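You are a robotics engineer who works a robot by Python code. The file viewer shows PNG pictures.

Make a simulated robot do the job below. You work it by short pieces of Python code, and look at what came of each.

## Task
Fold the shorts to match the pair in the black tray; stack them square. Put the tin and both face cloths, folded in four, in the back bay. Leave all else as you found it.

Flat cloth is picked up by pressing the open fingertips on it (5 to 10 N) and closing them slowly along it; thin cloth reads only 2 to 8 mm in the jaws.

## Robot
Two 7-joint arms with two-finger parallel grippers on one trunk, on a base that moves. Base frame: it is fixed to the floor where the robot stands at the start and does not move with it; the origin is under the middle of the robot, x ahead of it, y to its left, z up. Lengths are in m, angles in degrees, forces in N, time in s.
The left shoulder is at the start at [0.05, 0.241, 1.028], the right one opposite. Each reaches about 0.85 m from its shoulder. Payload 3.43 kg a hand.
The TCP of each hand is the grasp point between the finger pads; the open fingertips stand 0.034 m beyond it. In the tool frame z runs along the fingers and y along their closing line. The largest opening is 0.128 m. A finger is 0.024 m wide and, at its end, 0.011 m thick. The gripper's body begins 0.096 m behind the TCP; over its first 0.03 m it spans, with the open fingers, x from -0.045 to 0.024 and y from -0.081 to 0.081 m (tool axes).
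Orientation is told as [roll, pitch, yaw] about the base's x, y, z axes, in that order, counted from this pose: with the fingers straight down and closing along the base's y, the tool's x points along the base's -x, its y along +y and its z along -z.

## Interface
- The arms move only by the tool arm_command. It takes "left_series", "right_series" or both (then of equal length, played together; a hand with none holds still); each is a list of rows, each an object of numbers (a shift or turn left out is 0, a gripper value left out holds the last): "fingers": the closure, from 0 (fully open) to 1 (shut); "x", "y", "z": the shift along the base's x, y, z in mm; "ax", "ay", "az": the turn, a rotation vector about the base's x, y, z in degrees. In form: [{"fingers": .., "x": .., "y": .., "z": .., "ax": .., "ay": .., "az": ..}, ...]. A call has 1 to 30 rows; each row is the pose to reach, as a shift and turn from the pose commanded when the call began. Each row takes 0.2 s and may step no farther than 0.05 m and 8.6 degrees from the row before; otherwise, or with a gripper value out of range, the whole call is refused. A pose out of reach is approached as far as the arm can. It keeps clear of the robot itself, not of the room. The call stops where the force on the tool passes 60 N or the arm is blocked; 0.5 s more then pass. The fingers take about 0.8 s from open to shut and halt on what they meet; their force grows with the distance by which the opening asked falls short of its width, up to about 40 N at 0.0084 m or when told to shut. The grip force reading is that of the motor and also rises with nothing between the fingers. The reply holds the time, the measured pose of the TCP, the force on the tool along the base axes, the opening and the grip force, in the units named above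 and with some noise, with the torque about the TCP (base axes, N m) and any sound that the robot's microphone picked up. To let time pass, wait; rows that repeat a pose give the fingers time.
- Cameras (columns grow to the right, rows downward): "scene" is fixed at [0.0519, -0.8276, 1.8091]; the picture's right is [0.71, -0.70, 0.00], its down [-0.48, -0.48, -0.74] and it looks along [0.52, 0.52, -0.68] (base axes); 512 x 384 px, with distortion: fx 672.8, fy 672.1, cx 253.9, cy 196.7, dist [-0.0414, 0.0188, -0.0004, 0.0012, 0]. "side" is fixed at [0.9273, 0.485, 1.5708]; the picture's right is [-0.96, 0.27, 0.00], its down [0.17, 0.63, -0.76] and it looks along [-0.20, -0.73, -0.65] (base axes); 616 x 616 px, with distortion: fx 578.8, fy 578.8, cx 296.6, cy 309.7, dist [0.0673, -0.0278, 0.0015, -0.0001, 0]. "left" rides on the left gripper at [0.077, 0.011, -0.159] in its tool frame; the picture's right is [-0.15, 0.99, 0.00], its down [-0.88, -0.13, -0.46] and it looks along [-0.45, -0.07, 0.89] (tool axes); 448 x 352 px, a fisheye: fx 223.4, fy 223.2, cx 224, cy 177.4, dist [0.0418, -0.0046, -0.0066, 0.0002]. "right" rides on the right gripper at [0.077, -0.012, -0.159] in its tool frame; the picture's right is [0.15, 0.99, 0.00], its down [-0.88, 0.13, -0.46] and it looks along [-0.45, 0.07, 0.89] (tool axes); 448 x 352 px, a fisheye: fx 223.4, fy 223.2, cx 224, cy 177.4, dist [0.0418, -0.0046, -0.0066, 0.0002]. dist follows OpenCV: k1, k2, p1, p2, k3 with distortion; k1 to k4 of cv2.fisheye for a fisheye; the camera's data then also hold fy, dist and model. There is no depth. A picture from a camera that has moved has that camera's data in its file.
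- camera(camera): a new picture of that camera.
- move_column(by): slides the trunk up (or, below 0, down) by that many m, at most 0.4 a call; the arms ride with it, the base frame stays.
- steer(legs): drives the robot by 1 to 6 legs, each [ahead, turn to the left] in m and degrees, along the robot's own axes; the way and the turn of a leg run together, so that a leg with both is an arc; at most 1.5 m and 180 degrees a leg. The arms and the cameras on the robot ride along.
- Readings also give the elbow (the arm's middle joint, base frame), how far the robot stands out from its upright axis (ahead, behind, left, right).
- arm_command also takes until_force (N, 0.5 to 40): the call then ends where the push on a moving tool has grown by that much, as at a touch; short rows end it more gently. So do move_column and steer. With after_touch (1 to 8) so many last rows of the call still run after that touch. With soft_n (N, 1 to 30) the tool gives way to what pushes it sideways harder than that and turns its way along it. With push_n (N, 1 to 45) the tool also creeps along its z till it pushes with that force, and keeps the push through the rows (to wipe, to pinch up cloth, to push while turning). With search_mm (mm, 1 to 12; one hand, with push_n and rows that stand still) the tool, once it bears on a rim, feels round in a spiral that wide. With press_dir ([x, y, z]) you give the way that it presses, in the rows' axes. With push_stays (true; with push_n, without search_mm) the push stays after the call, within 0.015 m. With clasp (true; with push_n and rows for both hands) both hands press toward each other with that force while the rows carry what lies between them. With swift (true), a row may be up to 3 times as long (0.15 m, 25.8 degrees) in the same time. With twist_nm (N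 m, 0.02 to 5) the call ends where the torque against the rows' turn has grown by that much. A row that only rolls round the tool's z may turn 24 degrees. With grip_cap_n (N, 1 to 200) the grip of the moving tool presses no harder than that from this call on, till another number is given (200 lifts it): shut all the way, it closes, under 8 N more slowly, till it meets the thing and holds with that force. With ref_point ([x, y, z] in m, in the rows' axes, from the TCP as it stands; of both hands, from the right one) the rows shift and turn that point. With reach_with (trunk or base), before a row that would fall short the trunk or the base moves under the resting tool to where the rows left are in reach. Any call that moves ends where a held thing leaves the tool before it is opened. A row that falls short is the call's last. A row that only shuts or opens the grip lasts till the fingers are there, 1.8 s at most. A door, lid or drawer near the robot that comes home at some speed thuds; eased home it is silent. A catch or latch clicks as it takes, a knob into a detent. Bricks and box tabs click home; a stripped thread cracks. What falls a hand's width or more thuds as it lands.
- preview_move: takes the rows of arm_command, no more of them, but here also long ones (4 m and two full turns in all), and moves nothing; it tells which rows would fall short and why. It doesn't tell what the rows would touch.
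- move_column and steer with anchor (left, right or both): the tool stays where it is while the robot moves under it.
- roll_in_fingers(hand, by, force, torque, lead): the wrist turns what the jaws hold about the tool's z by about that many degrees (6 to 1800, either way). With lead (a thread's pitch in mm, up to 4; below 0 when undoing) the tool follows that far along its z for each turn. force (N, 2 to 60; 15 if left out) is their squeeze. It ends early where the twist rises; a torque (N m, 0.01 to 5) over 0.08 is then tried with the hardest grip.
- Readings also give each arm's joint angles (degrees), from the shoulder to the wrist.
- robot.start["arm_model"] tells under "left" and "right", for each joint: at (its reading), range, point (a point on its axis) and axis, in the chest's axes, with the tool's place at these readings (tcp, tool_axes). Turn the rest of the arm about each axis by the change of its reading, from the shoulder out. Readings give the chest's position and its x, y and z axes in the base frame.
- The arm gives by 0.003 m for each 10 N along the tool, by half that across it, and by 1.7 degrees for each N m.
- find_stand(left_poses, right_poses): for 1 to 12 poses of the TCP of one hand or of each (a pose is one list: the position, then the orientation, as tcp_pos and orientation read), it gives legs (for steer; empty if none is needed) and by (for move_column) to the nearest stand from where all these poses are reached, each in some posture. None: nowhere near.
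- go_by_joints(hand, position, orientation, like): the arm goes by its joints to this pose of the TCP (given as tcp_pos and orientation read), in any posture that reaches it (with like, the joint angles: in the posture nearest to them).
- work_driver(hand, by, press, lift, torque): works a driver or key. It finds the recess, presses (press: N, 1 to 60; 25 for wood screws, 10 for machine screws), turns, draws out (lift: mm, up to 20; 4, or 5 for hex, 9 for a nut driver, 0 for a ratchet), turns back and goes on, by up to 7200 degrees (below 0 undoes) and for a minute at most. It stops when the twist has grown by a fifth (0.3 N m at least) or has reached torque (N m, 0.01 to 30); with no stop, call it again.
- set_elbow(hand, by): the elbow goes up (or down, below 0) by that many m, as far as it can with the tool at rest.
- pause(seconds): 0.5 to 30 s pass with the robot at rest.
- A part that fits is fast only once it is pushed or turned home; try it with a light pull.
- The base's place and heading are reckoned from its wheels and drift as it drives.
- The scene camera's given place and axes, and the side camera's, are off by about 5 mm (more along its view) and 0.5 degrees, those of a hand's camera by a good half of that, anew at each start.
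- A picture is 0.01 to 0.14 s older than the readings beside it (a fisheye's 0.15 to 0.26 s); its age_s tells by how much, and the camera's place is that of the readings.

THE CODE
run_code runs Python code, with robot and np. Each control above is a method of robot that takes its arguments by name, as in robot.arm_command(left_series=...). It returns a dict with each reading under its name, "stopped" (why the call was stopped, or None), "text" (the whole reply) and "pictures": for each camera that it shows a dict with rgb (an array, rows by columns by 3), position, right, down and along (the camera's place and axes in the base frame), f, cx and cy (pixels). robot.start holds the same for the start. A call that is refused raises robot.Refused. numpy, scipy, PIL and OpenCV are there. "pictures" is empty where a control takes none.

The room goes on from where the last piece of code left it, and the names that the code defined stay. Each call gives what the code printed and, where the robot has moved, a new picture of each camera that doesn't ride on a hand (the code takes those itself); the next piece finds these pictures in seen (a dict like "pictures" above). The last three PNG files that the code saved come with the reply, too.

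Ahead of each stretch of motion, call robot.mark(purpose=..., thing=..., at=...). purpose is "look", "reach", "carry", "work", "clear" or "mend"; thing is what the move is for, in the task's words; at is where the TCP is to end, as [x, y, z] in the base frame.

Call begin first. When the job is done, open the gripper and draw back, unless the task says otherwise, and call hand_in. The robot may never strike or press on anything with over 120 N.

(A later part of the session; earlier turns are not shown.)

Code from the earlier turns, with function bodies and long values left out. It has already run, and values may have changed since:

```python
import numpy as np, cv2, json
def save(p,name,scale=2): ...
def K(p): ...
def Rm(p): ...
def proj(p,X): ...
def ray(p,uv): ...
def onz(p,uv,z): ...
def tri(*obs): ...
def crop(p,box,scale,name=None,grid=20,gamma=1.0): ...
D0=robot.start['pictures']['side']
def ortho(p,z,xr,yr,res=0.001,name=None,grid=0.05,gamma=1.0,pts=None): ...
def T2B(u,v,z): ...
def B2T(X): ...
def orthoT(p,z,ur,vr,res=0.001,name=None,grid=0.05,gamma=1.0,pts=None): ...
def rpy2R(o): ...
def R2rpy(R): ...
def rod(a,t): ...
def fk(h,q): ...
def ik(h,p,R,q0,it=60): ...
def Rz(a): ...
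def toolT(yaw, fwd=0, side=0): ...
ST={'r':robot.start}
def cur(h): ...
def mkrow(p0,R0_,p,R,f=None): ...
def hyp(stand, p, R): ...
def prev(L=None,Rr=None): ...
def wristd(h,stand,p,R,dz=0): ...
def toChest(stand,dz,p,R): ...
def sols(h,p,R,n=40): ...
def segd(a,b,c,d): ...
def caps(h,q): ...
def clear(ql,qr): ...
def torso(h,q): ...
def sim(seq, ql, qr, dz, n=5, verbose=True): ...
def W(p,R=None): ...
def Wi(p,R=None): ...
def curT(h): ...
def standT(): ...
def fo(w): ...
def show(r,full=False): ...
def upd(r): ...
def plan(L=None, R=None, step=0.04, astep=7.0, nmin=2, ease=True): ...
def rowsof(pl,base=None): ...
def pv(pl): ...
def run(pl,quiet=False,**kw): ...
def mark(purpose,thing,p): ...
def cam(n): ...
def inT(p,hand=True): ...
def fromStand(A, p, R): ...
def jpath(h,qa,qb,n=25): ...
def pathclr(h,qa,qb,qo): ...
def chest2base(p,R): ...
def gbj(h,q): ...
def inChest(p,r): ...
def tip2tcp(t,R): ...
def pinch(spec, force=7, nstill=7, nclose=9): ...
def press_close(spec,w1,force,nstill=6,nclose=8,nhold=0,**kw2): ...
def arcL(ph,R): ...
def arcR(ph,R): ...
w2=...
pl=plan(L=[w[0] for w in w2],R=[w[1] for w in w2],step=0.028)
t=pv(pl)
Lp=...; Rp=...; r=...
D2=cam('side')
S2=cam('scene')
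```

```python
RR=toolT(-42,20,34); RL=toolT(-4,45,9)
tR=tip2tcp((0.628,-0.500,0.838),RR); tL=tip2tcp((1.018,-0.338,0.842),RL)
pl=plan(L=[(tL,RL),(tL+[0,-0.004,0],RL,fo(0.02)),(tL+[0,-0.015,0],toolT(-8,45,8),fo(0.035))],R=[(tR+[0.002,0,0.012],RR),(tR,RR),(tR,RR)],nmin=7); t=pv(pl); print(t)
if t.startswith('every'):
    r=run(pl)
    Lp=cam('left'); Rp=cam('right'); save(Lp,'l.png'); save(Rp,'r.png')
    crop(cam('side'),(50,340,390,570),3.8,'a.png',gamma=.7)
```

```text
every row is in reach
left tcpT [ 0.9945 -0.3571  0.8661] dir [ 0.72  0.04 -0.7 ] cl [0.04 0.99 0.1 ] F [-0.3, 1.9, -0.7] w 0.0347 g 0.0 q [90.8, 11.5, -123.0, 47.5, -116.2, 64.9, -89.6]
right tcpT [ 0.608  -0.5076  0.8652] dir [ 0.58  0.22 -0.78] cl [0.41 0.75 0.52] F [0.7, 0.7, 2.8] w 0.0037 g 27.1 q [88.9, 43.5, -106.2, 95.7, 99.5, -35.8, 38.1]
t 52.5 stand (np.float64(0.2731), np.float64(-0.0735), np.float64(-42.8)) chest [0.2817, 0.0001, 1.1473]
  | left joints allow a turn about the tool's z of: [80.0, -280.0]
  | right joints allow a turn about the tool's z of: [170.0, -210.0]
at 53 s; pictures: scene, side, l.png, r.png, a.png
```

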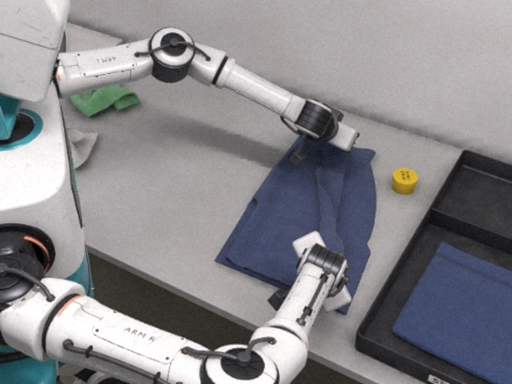

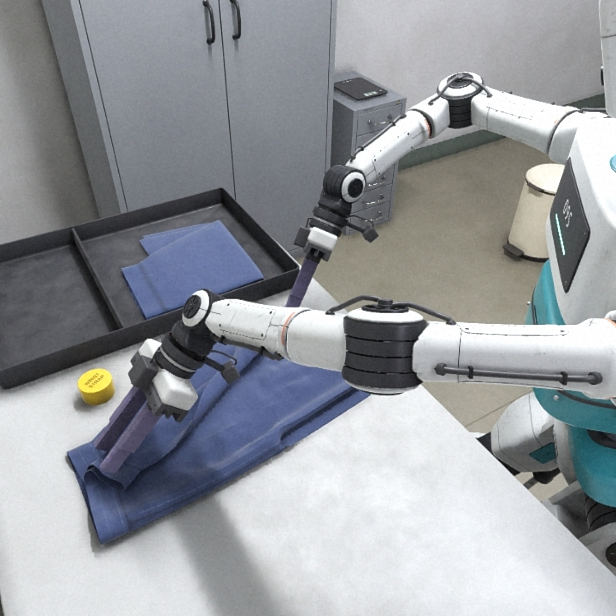

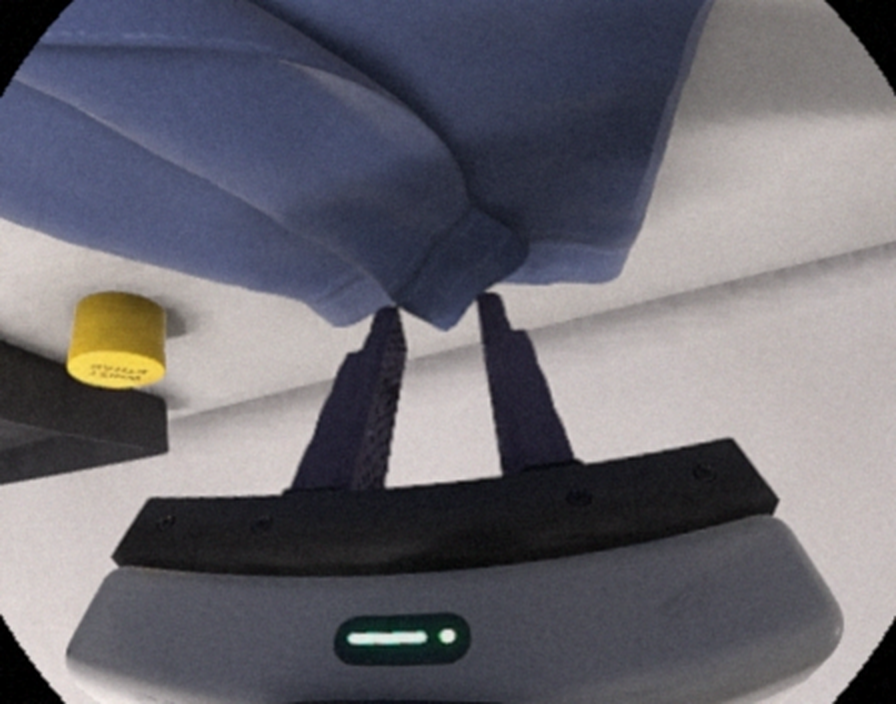

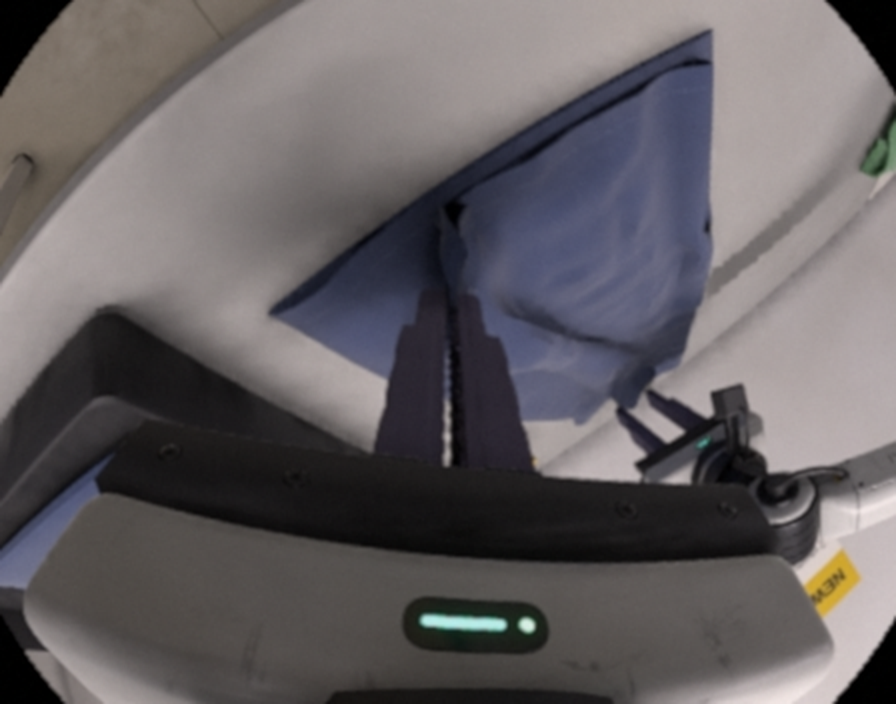

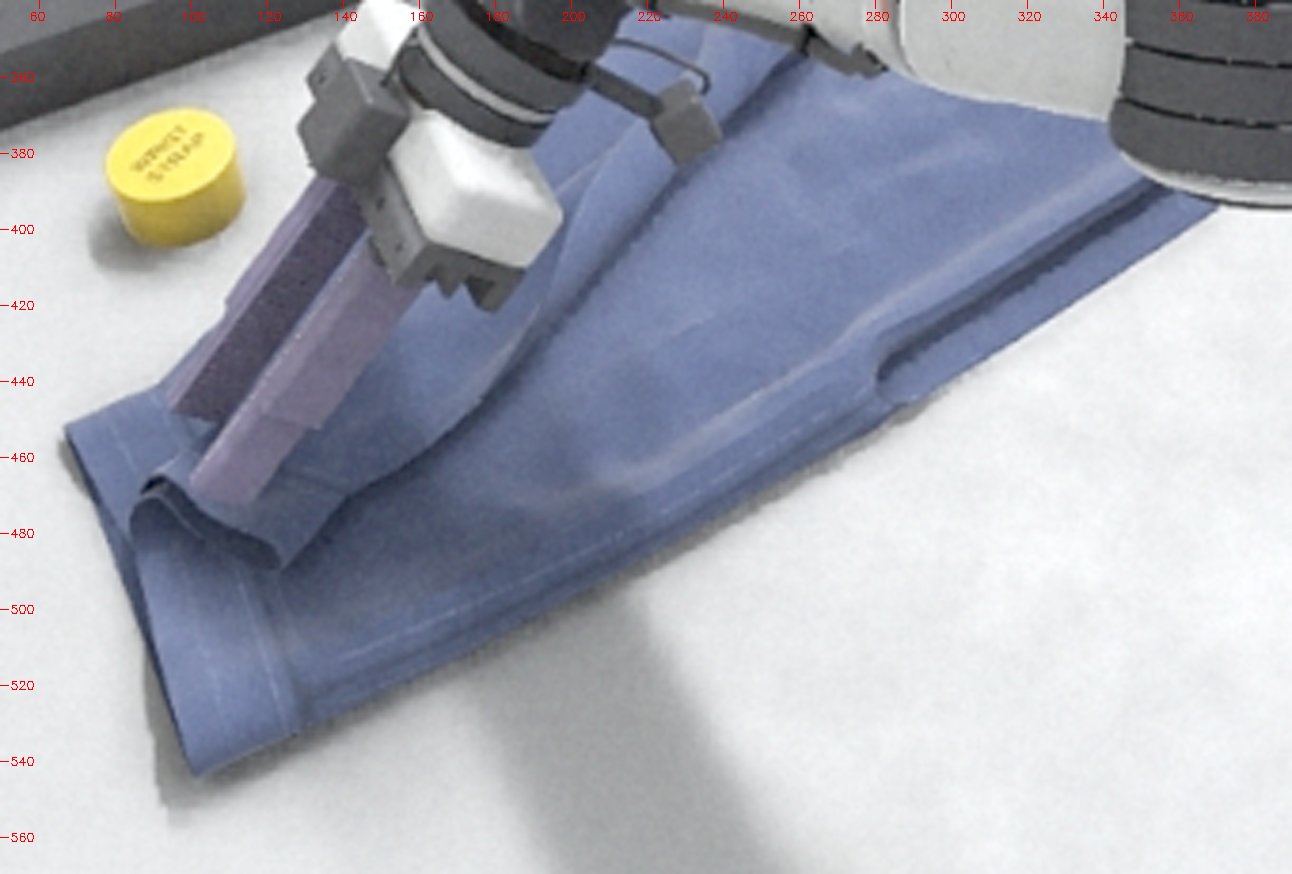

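```python
D2=inT(cam('side'),False); l=inT(Lp)
for n,a,b in (('cuff corner',(122,489.5),(263.5,125)),('band seam end',(140,470),(236,103.5)),('bend top',(90,466),(223.5,164.5)),('fold corner',(100,544),(310,140)),('lower waist corner',(66,452),(168,163))):
    X,e=tri((D2,a),(l,b)); print(n,X.round(4),e)
def tips(h,w=None):
    p,R=curT(h); w=ST['r'][h+'_width'] if w is None else w
    return [p+R@np.array([sx*0.012,sy*(w/2),0.034]) for sy in (1,-1) for sx in (1,-1)]
for t in tips('left'): print(t.round(4),proj(D2,t).round(1),proj(l,t).round(1))
ortho(l,0.83,(0.8,1.1),(-0.58,-0.2),0.0004,'a.png',gamma=.6)
```

```text
cuff corner [ 1.0032 -0.3085  0.8225] [0.0059, 0.0059]
band seam end [ 0.9699 -0.33    0.8169] [0.0051, 0.0051]
bend top [ 1.0304 -0.3547  0.8414] [0.0039, 0.0039]
fold corner [ 1.0553 -0.2482  0.8227] [0.0109, 0.0109]
lower waist corner [ 1.0551 -0.4199  0.8137] [0.003, 0.003]
[ 1.0113 -0.3373  0.8356] [[105.9 469.1]] [[240.4 143.5]]
[ 1.028  -0.3397  0.8526] [[ 91.2 466.1]] [[243.3 167.3]]
[ 1.0097 -0.3718  0.8321] [[100.9 452.9]] [[202.7 148.8]]
[ 1.0265 -0.3742  0.8492] [[ 86.5 449.7]] [[207.3 172.1]]
at 53 s; pictures: a.png
```

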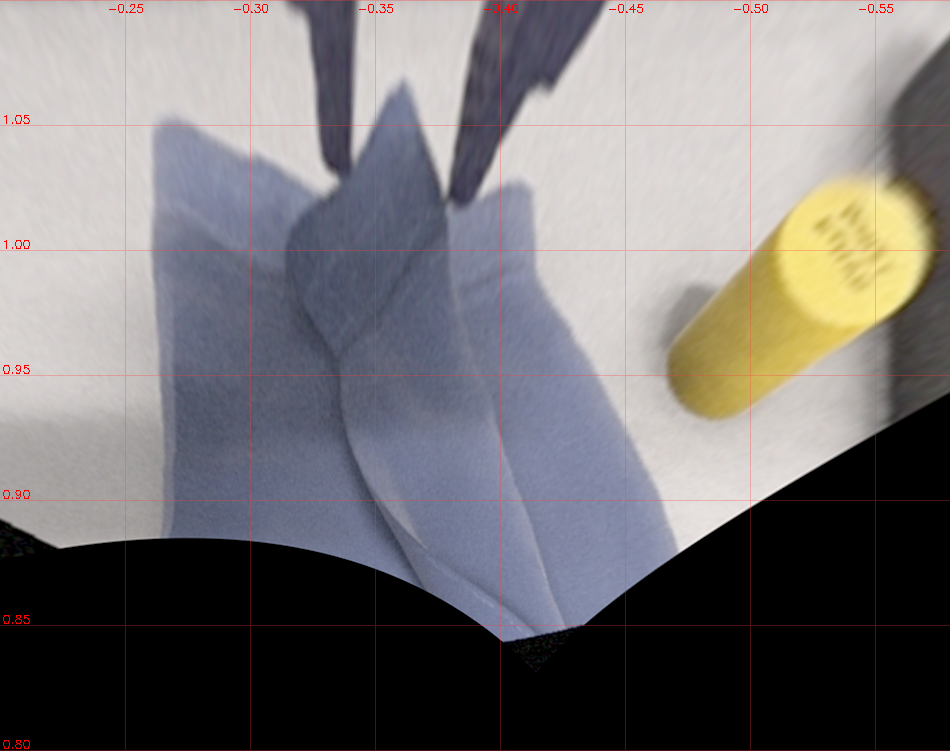

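```python
def edge2tcp(e,R,w,sy=1): return np.asarray(e,float)-R@np.array([0.012,sy*(w/2+0.005),0.034])
Ra=toolT(-14,44,2); Rb=toolT(-22,45,-2); Rc=toolT(-28,46,-3)
wp=[(edge2tcp((0.997,-0.333,0.8235),Ra,0.035),Ra),(edge2tcp((1.012,-0.375,0.8215),Rb,0.035),Rb),(edge2tcp((1.030,-0.425,0.8225),Rc,0.035),Rc)]
pl=plan(L=wp,step=0.012); t=pv(pl); print(len(pl['left']),t)
if t.startswith('every'):
    mark('work','shorts',wp[-1][0]); r=run(pl)
    Lp=cam('left'); Rp=cam('right'); save(Lp,'l.png'); save(Rp,'r.png')
    crop(cam('side'),(50,340,390,570),3.8,'a.png',gamma=.7)
```

```text
11 every row is in reach
left tcpT [ 1.0057 -0.4351  0.8549] dir [ 0.61 -0.38 -0.7 ] cl [ 0.5   0.86 -0.04] F [0.9, -1.7, -1.0] w 0.0347 g 0.1 q [87.1, 14.0, -119.0, 41.7, -112.2, 36.6, -113.9]
right tcpT [ 0.6081 -0.5077  0.865 ] dir [ 0.59  0.23 -0.78] cl [0.41 0.74 0.53] F [0.4, 1.0, 1.5] w 0.0037 g 27.9 q [88.5, 43.8, -106.0, 95.7, 99.7, -35.4, 37.6]
t 55.1 stand (np.float64(0.2731), np.float64(-0.0735), np.float64(-42.8)) chest [0.2817, -0.0, 1.1473]
  | left joints allow a turn about the tool's z of: [60.0, -310.0]
at 55 s; pictures: scene, side, l.png, r.png, a.png
```

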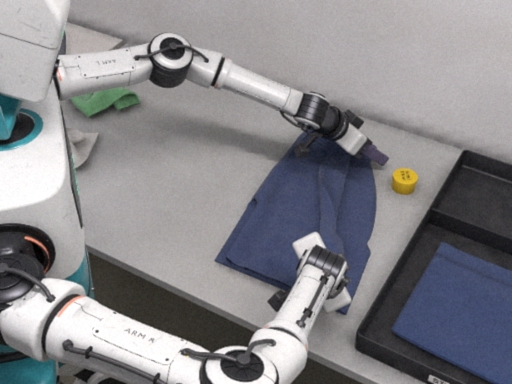

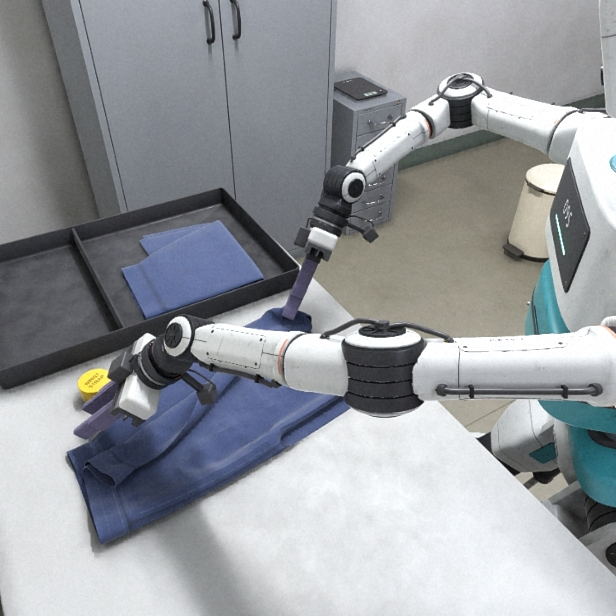

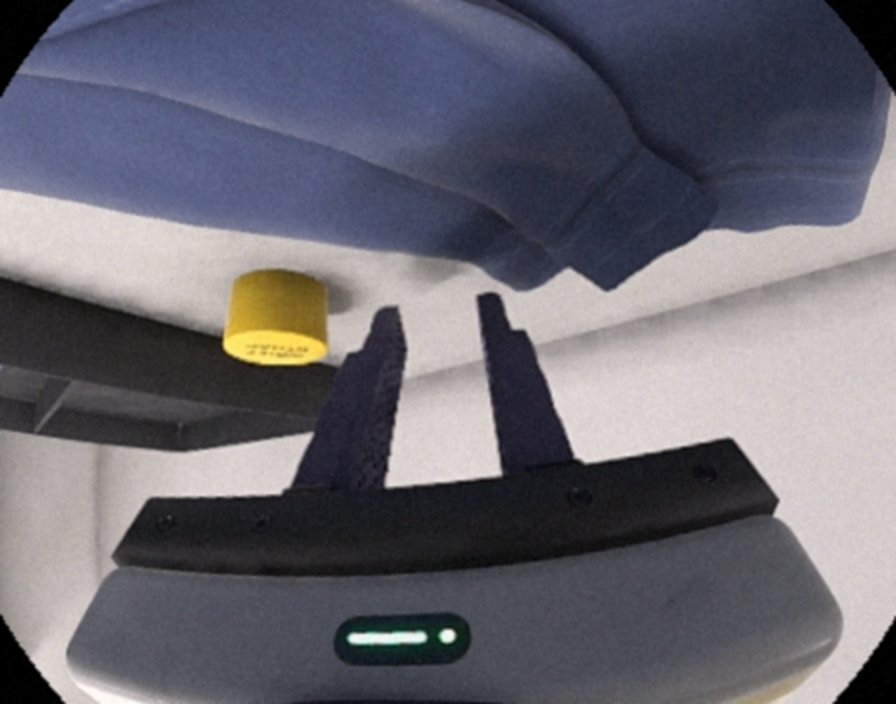

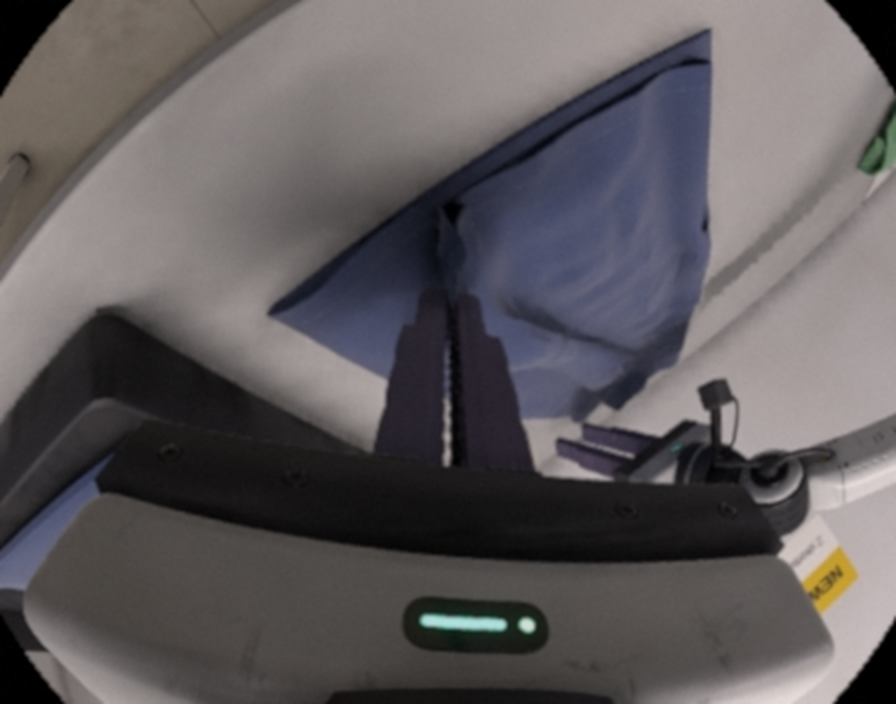

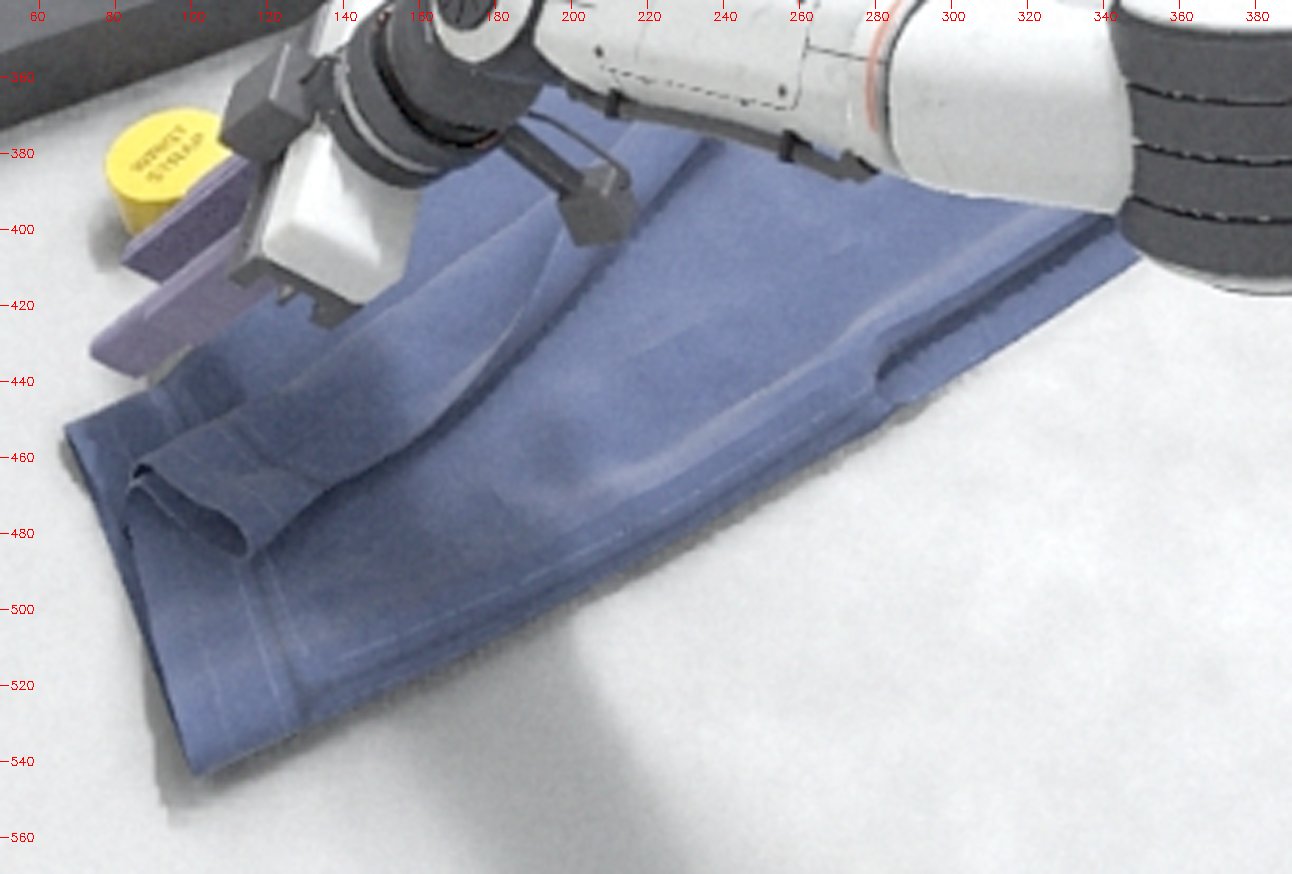

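```python
D2=inT(cam('side'),False); l=inT(Lp)
for n,a,b in (('cuff corner',(114,486),(357.5,103)),('band seam end',(133,469),(320.5,72.5)),('bend top',(87,462),(304.5,145)),('band seam at bend',(106,450),(277,121))):
    X,e=tri((D2,a),(l,b)); print(n,X.round(4),e)
for uv in ((114,486),(133,469),(160,454),(185,429),(205,408)): print(onz(D2,uv,0.813).round(3))
ortho(l,0.814,(0.8,1.1),(-0.58,-0.2),0.0004,'a.png',gamma=.6)
ortho(D2,0.814,(0.8,1.1),(-0.58,-0.2),0.0004,'b.png',gamma=.6)
```

```text
cuff corner [ 1.0115 -0.3198  0.8245] [0.0069, 0.0069]
band seam end [ 0.9783 -0.3378  0.8164] [0.0054, 0.0054]
bend top [ 1.0322 -0.3696  0.8362] [0.0051, 0.0051]
band seam at bend [ 1.0019 -0.3808  0.8268] [0.0026, 0.0026]
[ 1.009 -0.32   0.813]
[ 0.976 -0.334  0.813]
[ 0.932 -0.339  0.813]
[ 0.881 -0.364  0.813]
[ 0.836 -0.388  0.813]
at 55 s; pictures: a.png, b.png
```

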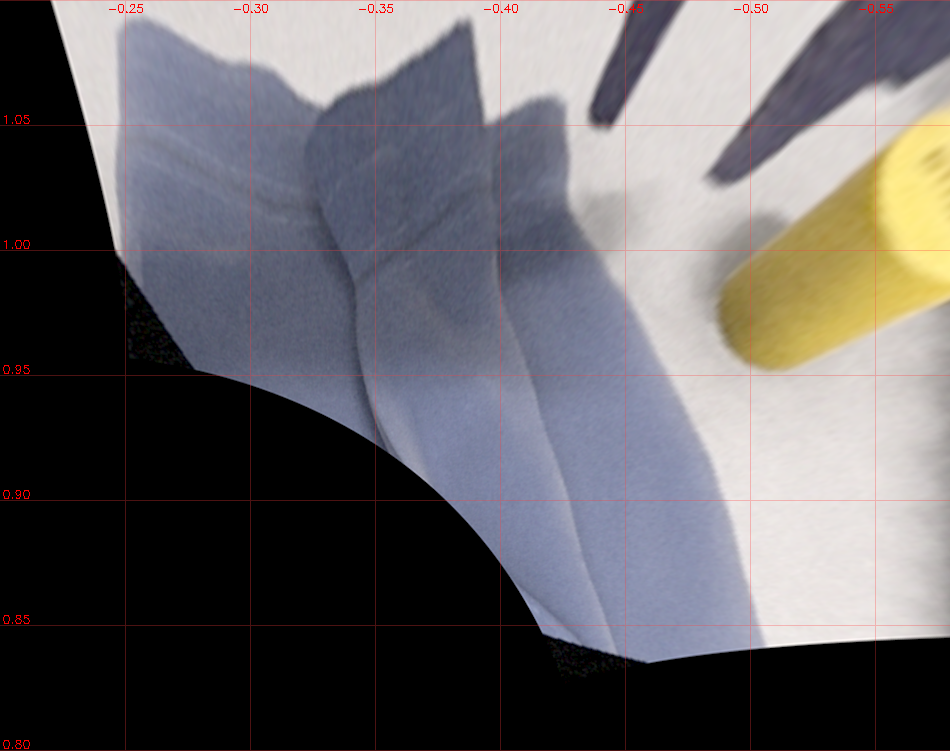

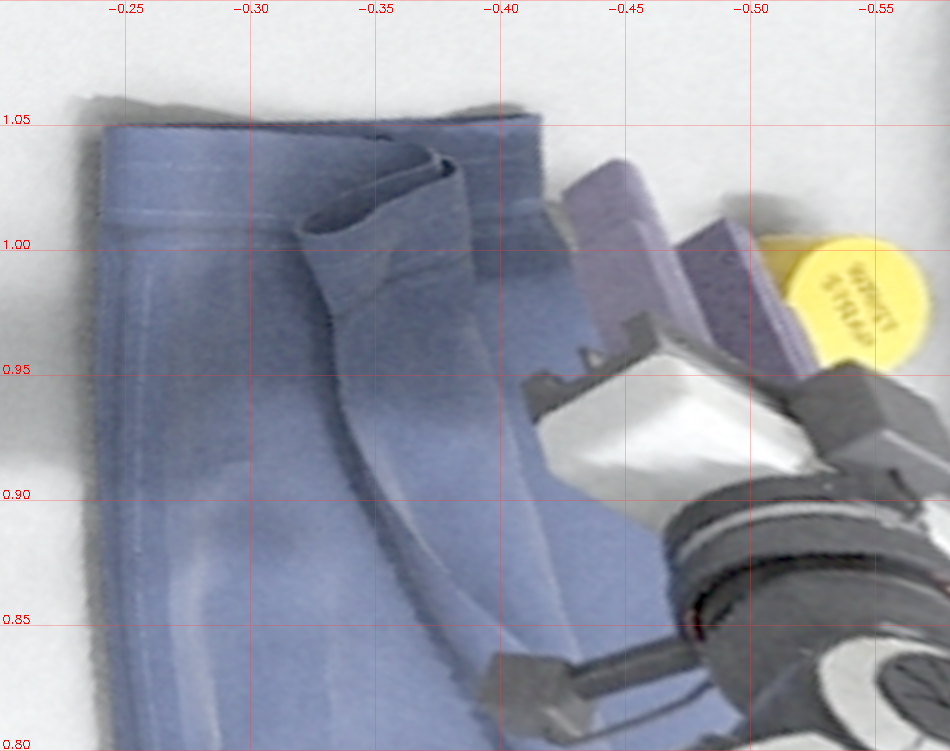

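```python
def lead2tcp(e,R): return np.asarray(e,float)-R@np.array([0.012,-0.010,0.034])
R1_=toolT(-12,42); R2_=toolT(0,38); R3_=toolT(-6,41); R4_=toolT(-16,45)
p0=curT('left')[0]
app=[(p0+[-0.015,0.03,0.04],R1_,0.9),(lead2tcp((0.955,-0.322,0.852),R2_),R2_,1.0),(lead2tcp((0.955,-0.320,0.8085),R2_),R2_,1.0)]
pl=plan(L=app,step=0.025); t=pv(pl); print(len(pl['left']),t)
if t.startswith('every'):
    mark('mend','shorts',lead2tcp((0.987,-0.462,0.83),R4_)); r=run(pl)
    wp=[(lead2tcp((0.961,-0.358,0.8085),R2_),R2_),(lead2tcp((0.970,-0.398,0.813),R3_),R3_)]
    pl=plan(L=wp,step=0.012); print(pv(pl)); r=run(pl)
    Lp=cam('left'); save(Lp,'l.png')
    crop(cam('side'),(50,340,390,570),3.8,'a.png',gamma=.7)
```

```text
11 every row is in reach
left tcpT [ 0.9438 -0.3096  0.8433] dir [ 0.62 -0.   -0.78] cl [0. 1. 0.] F [0.7, 0.8, -0.5] w 0.0 g 27.8 q [96.2, 23.4, -125.1, 72.8, -116.1, 65.3, -74.0]
right tcpT [ 0.6081 -0.5077  0.865 ] dir [ 0.59  0.23 -0.78] cl [0.41 0.74 0.53] F [0.0, 0.5, 1.7] w 0.0037 g 27.6 q [88.4, 43.8, -106.0, 95.7, 99.7, -35.3, 37.6]
t 57.7 stand (np.float64(0.2731), np.float64(-0.0735), np.float64(-42.8)) chest [0.2817, 0.0, 1.1485]
  | left joints allow a turn about the tool's z of: [100.0, -270.0]
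every row is in reach
left tcpT [ 0.9581 -0.387   0.8466] dir [ 0.65 -0.06 -0.76] cl [0.1 1.  0. ] F [-0.3, 0.9, -0.3] w 0.0 g 27.9 q [90.6, 11.0, -122.4, 50.9, -113.4, 60.7, -86.6]
right tcpT [ 0.6081 -0.5077  0.865 ] dir [ 0.59  0.23 -0.78] cl [0.41 0.74 0.53] F [0.1, 0.5, 1.9] w 0.0037 g 27.3 q [88.4, 43.8, -106.0, 95.7, 99.7, -35.3, 37.6]
t 59.7 stand (np.float64(0.2731), np.float64(-0.0735), np.float64(-42.8)) chest [0.2817, 0.0001, 1.1485]
  | left joints allow a turn about the tool's z of: [80.0, -270.0]
at 60 s; pictures: scene, side, l.png, a.png
```

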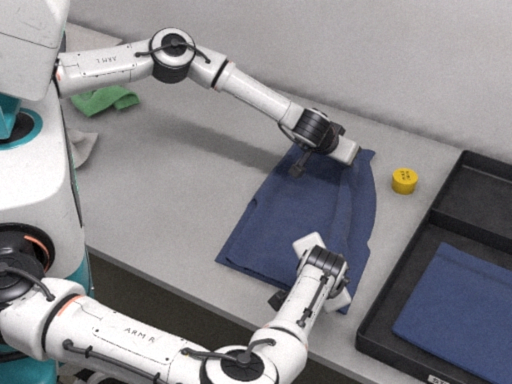

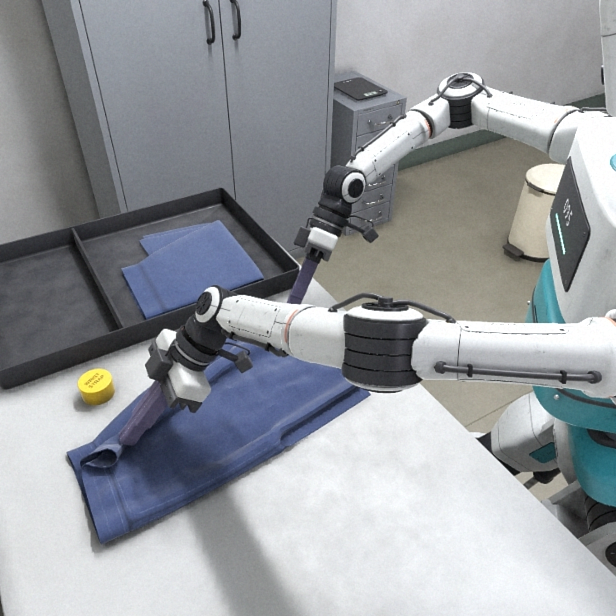

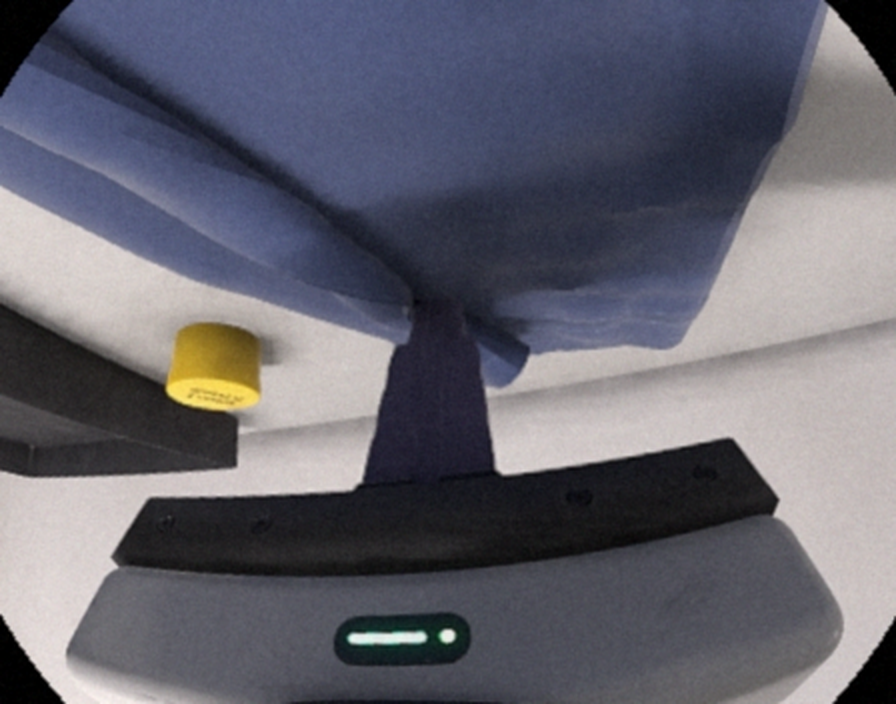

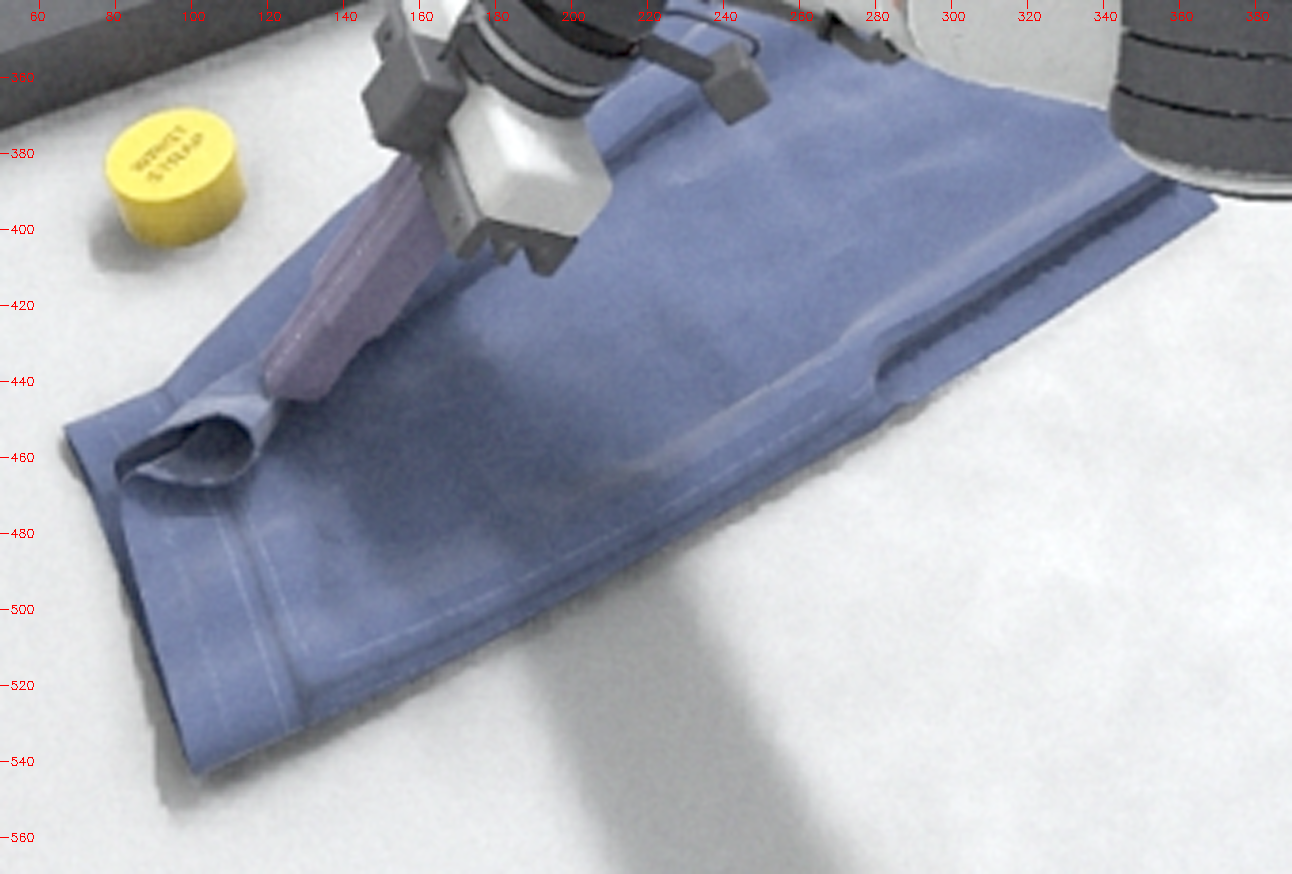

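```python
R5_=toolT(-24,46)
wp=[(lead2tcp((0.984,-0.432,0.816),R4_),R4_),(lead2tcp((1.000,-0.466,0.822),R5_),R5_),(lead2tcp((0.995,-0.470,0.86),R5_),R5_)]
pl=plan(L=wp,step=0.014); t=pv(pl); print(t)
if t.startswith('every'):
    r=run(pl)
    Lp=cam('left'); save(Lp,'l.png'); Rp=cam('right'); save(Rp,'r.png')
    crop(cam('side'),(50,280,390,570),3.4,'a.png',gamma=.7)
```

```text
every row is in reach
left tcpT [ 0.984  -0.4549  0.8922] dir [ 0.65 -0.29 -0.7 ] cl [ 0.41  0.91 -0.  ] F [1.0, -1.0, -0.6] w 0.0 g 28.1 q [90.6, 8.0, -119.6, 40.1, -112.0, 46.8, -108.4]
right tcpT [ 0.6079 -0.5079  0.8648] dir [ 0.59  0.23 -0.78] cl [0.41 0.74 0.53] F [0.0, 0.5, 1.7] w 0.0037 g 27.5 q [88.4, 43.8, -106.0, 95.7, 99.6, -35.3, 37.6]
t 62.1 stand (np.float64(0.2731), np.float64(-0.0735), np.float64(-42.8)) chest [0.2817, -0.0001, 1.1485]
  | left joints allow a turn about the tool's z of: [60.0, -290.0]
at 62 s; pictures: scene, side, l.png, r.png, a.png
```

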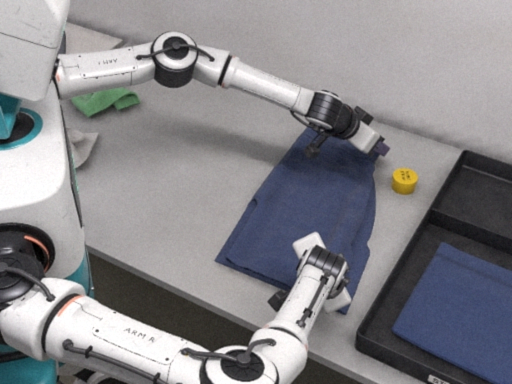

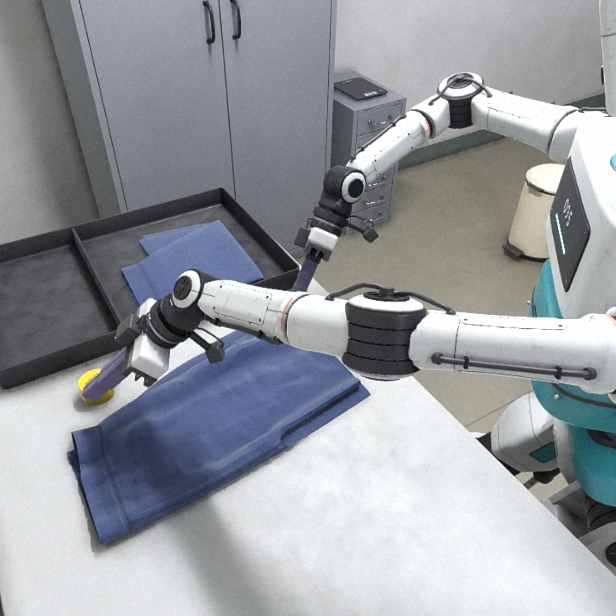

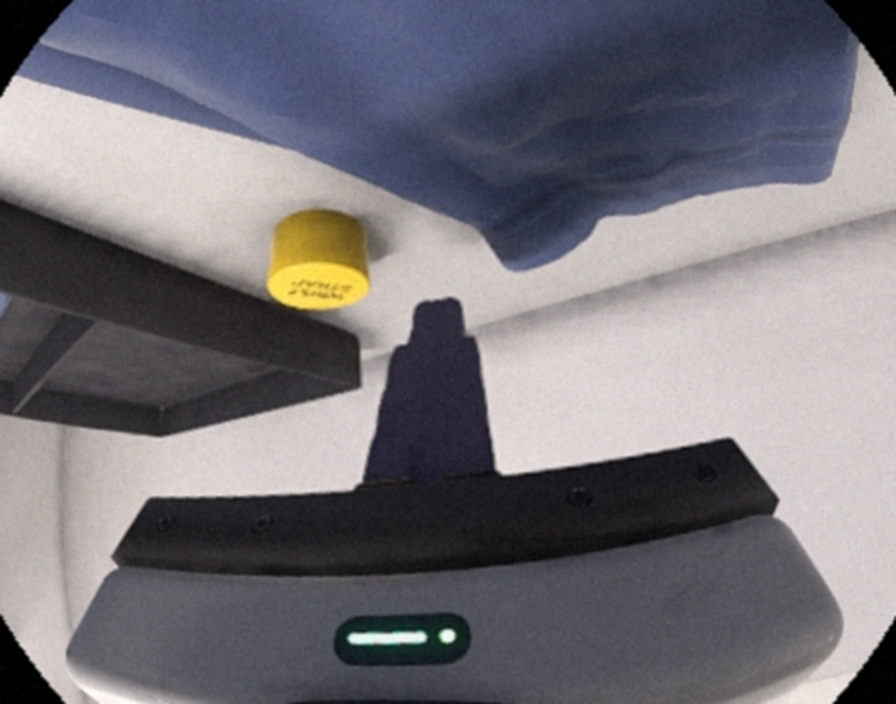

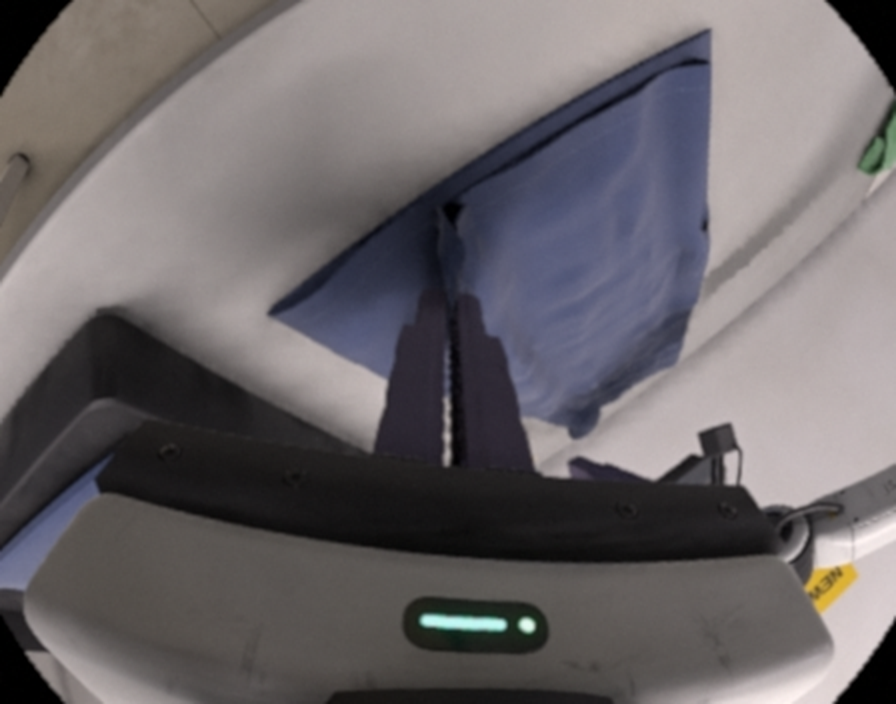

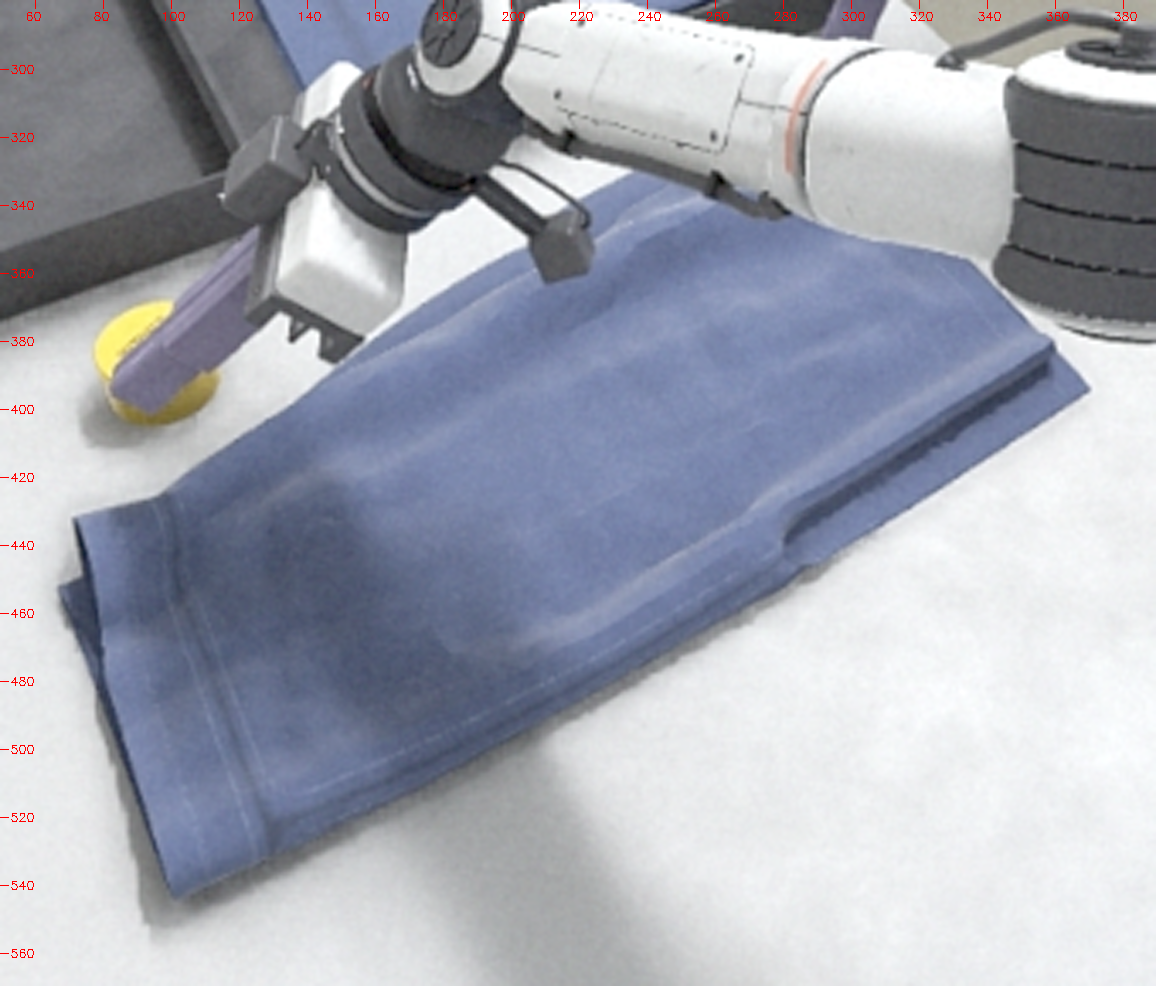

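```python
for n,uv in (('cab L',(268,263)),('cab R',(326,250)),('drawers FL',(345,235)),('drawers FR',(388,222)),('bin',(535,258))): print(n,onz(inT(D0,False),uv,0).round(2))
Ra=toolT(-42,20,30); Rb=toolT(-42,20,15); Rc=toolT(-30,20,5)
wR=[(tip2tcp((0.626,-0.502,0.832),Ra),Ra,fo(0.022)),(tip2tcp((0.610,-0.522,0.826),Rb),Rb,fo(0.025)),(tip2tcp((0.572,-0.562,0.828),Rb),Rb,fo(0.025)),(tip2tcp((0.56,-0.555,0.90),Rc),Rc,fo(0.04))]
wL=[((0.97,-0.44,0.92),toolT(-24,45),None),((0.94,-0.40,0.96),toolT(-20,40),None),((0.88,-0.33,1.0),toolT(-10,30),fo(0.04)),((0.80,-0.25,1.03),toolT(0,18),fo(0.085))]
pl=plan(L=wL,R=wR,step=0.03); t=pv(pl); print(len(pl['left']),t)
if t.startswith('every'):
    mark('clear','shorts',wR[-1][0]); r=run(pl)
    Lp=cam('left'); save(Lp,'l.png'); Rp=cam('right'); save(Rp,'r.png')
    ortho(inT(cam('scene'),False),0.812,(0.5,1.15),(-0.7,-0.1),0.0007,'b.png',gamma=.7)
```

```text
cab L [ 0.05 -1.7   0.  ]
cab R [-0.24 -1.65  0.  ]
drawers FL [-0.38 -1.71  0.  ]
drawers FR [-0.64 -1.7   0.  ]
bin [-1.03 -1.11  0.  ]
13 every row is in reach
left tcpT [ 0.7999 -0.2487  1.0297] dir [ 0.31  0.   -0.95] cl [-0.01  1.    0.  ] F [0.9, 0.7, -0.5] w 0.0851 g 0.0 q [122.0, 37.6, -112.9, 100.1, -83.7, 87.0, -79.5]
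right tcpT [ 0.548  -0.5512  0.9321] dir [ 0.34 -0.09 -0.94] cl [0.47 0.88 0.08] F [-0.6, -0.1, 0.7] w 0.0388 g 0.0 q [109.4, 42.7, -114.2, 104.2, 89.6, -59.0, 48.0]
t 65.2 stand (np.float64(0.2731), np.float64(-0.0735), np.float64(-42.8)) chest [0.2816, 0.0001, 1.1483]
  | left joints allow a turn about the tool's z of: [90.0, -260.0]
  | right joints allow a turn about the tool's z of: [120.0, -220.0]
at 65 s; pictures: scene, side, l.png, r.png, b.png
```

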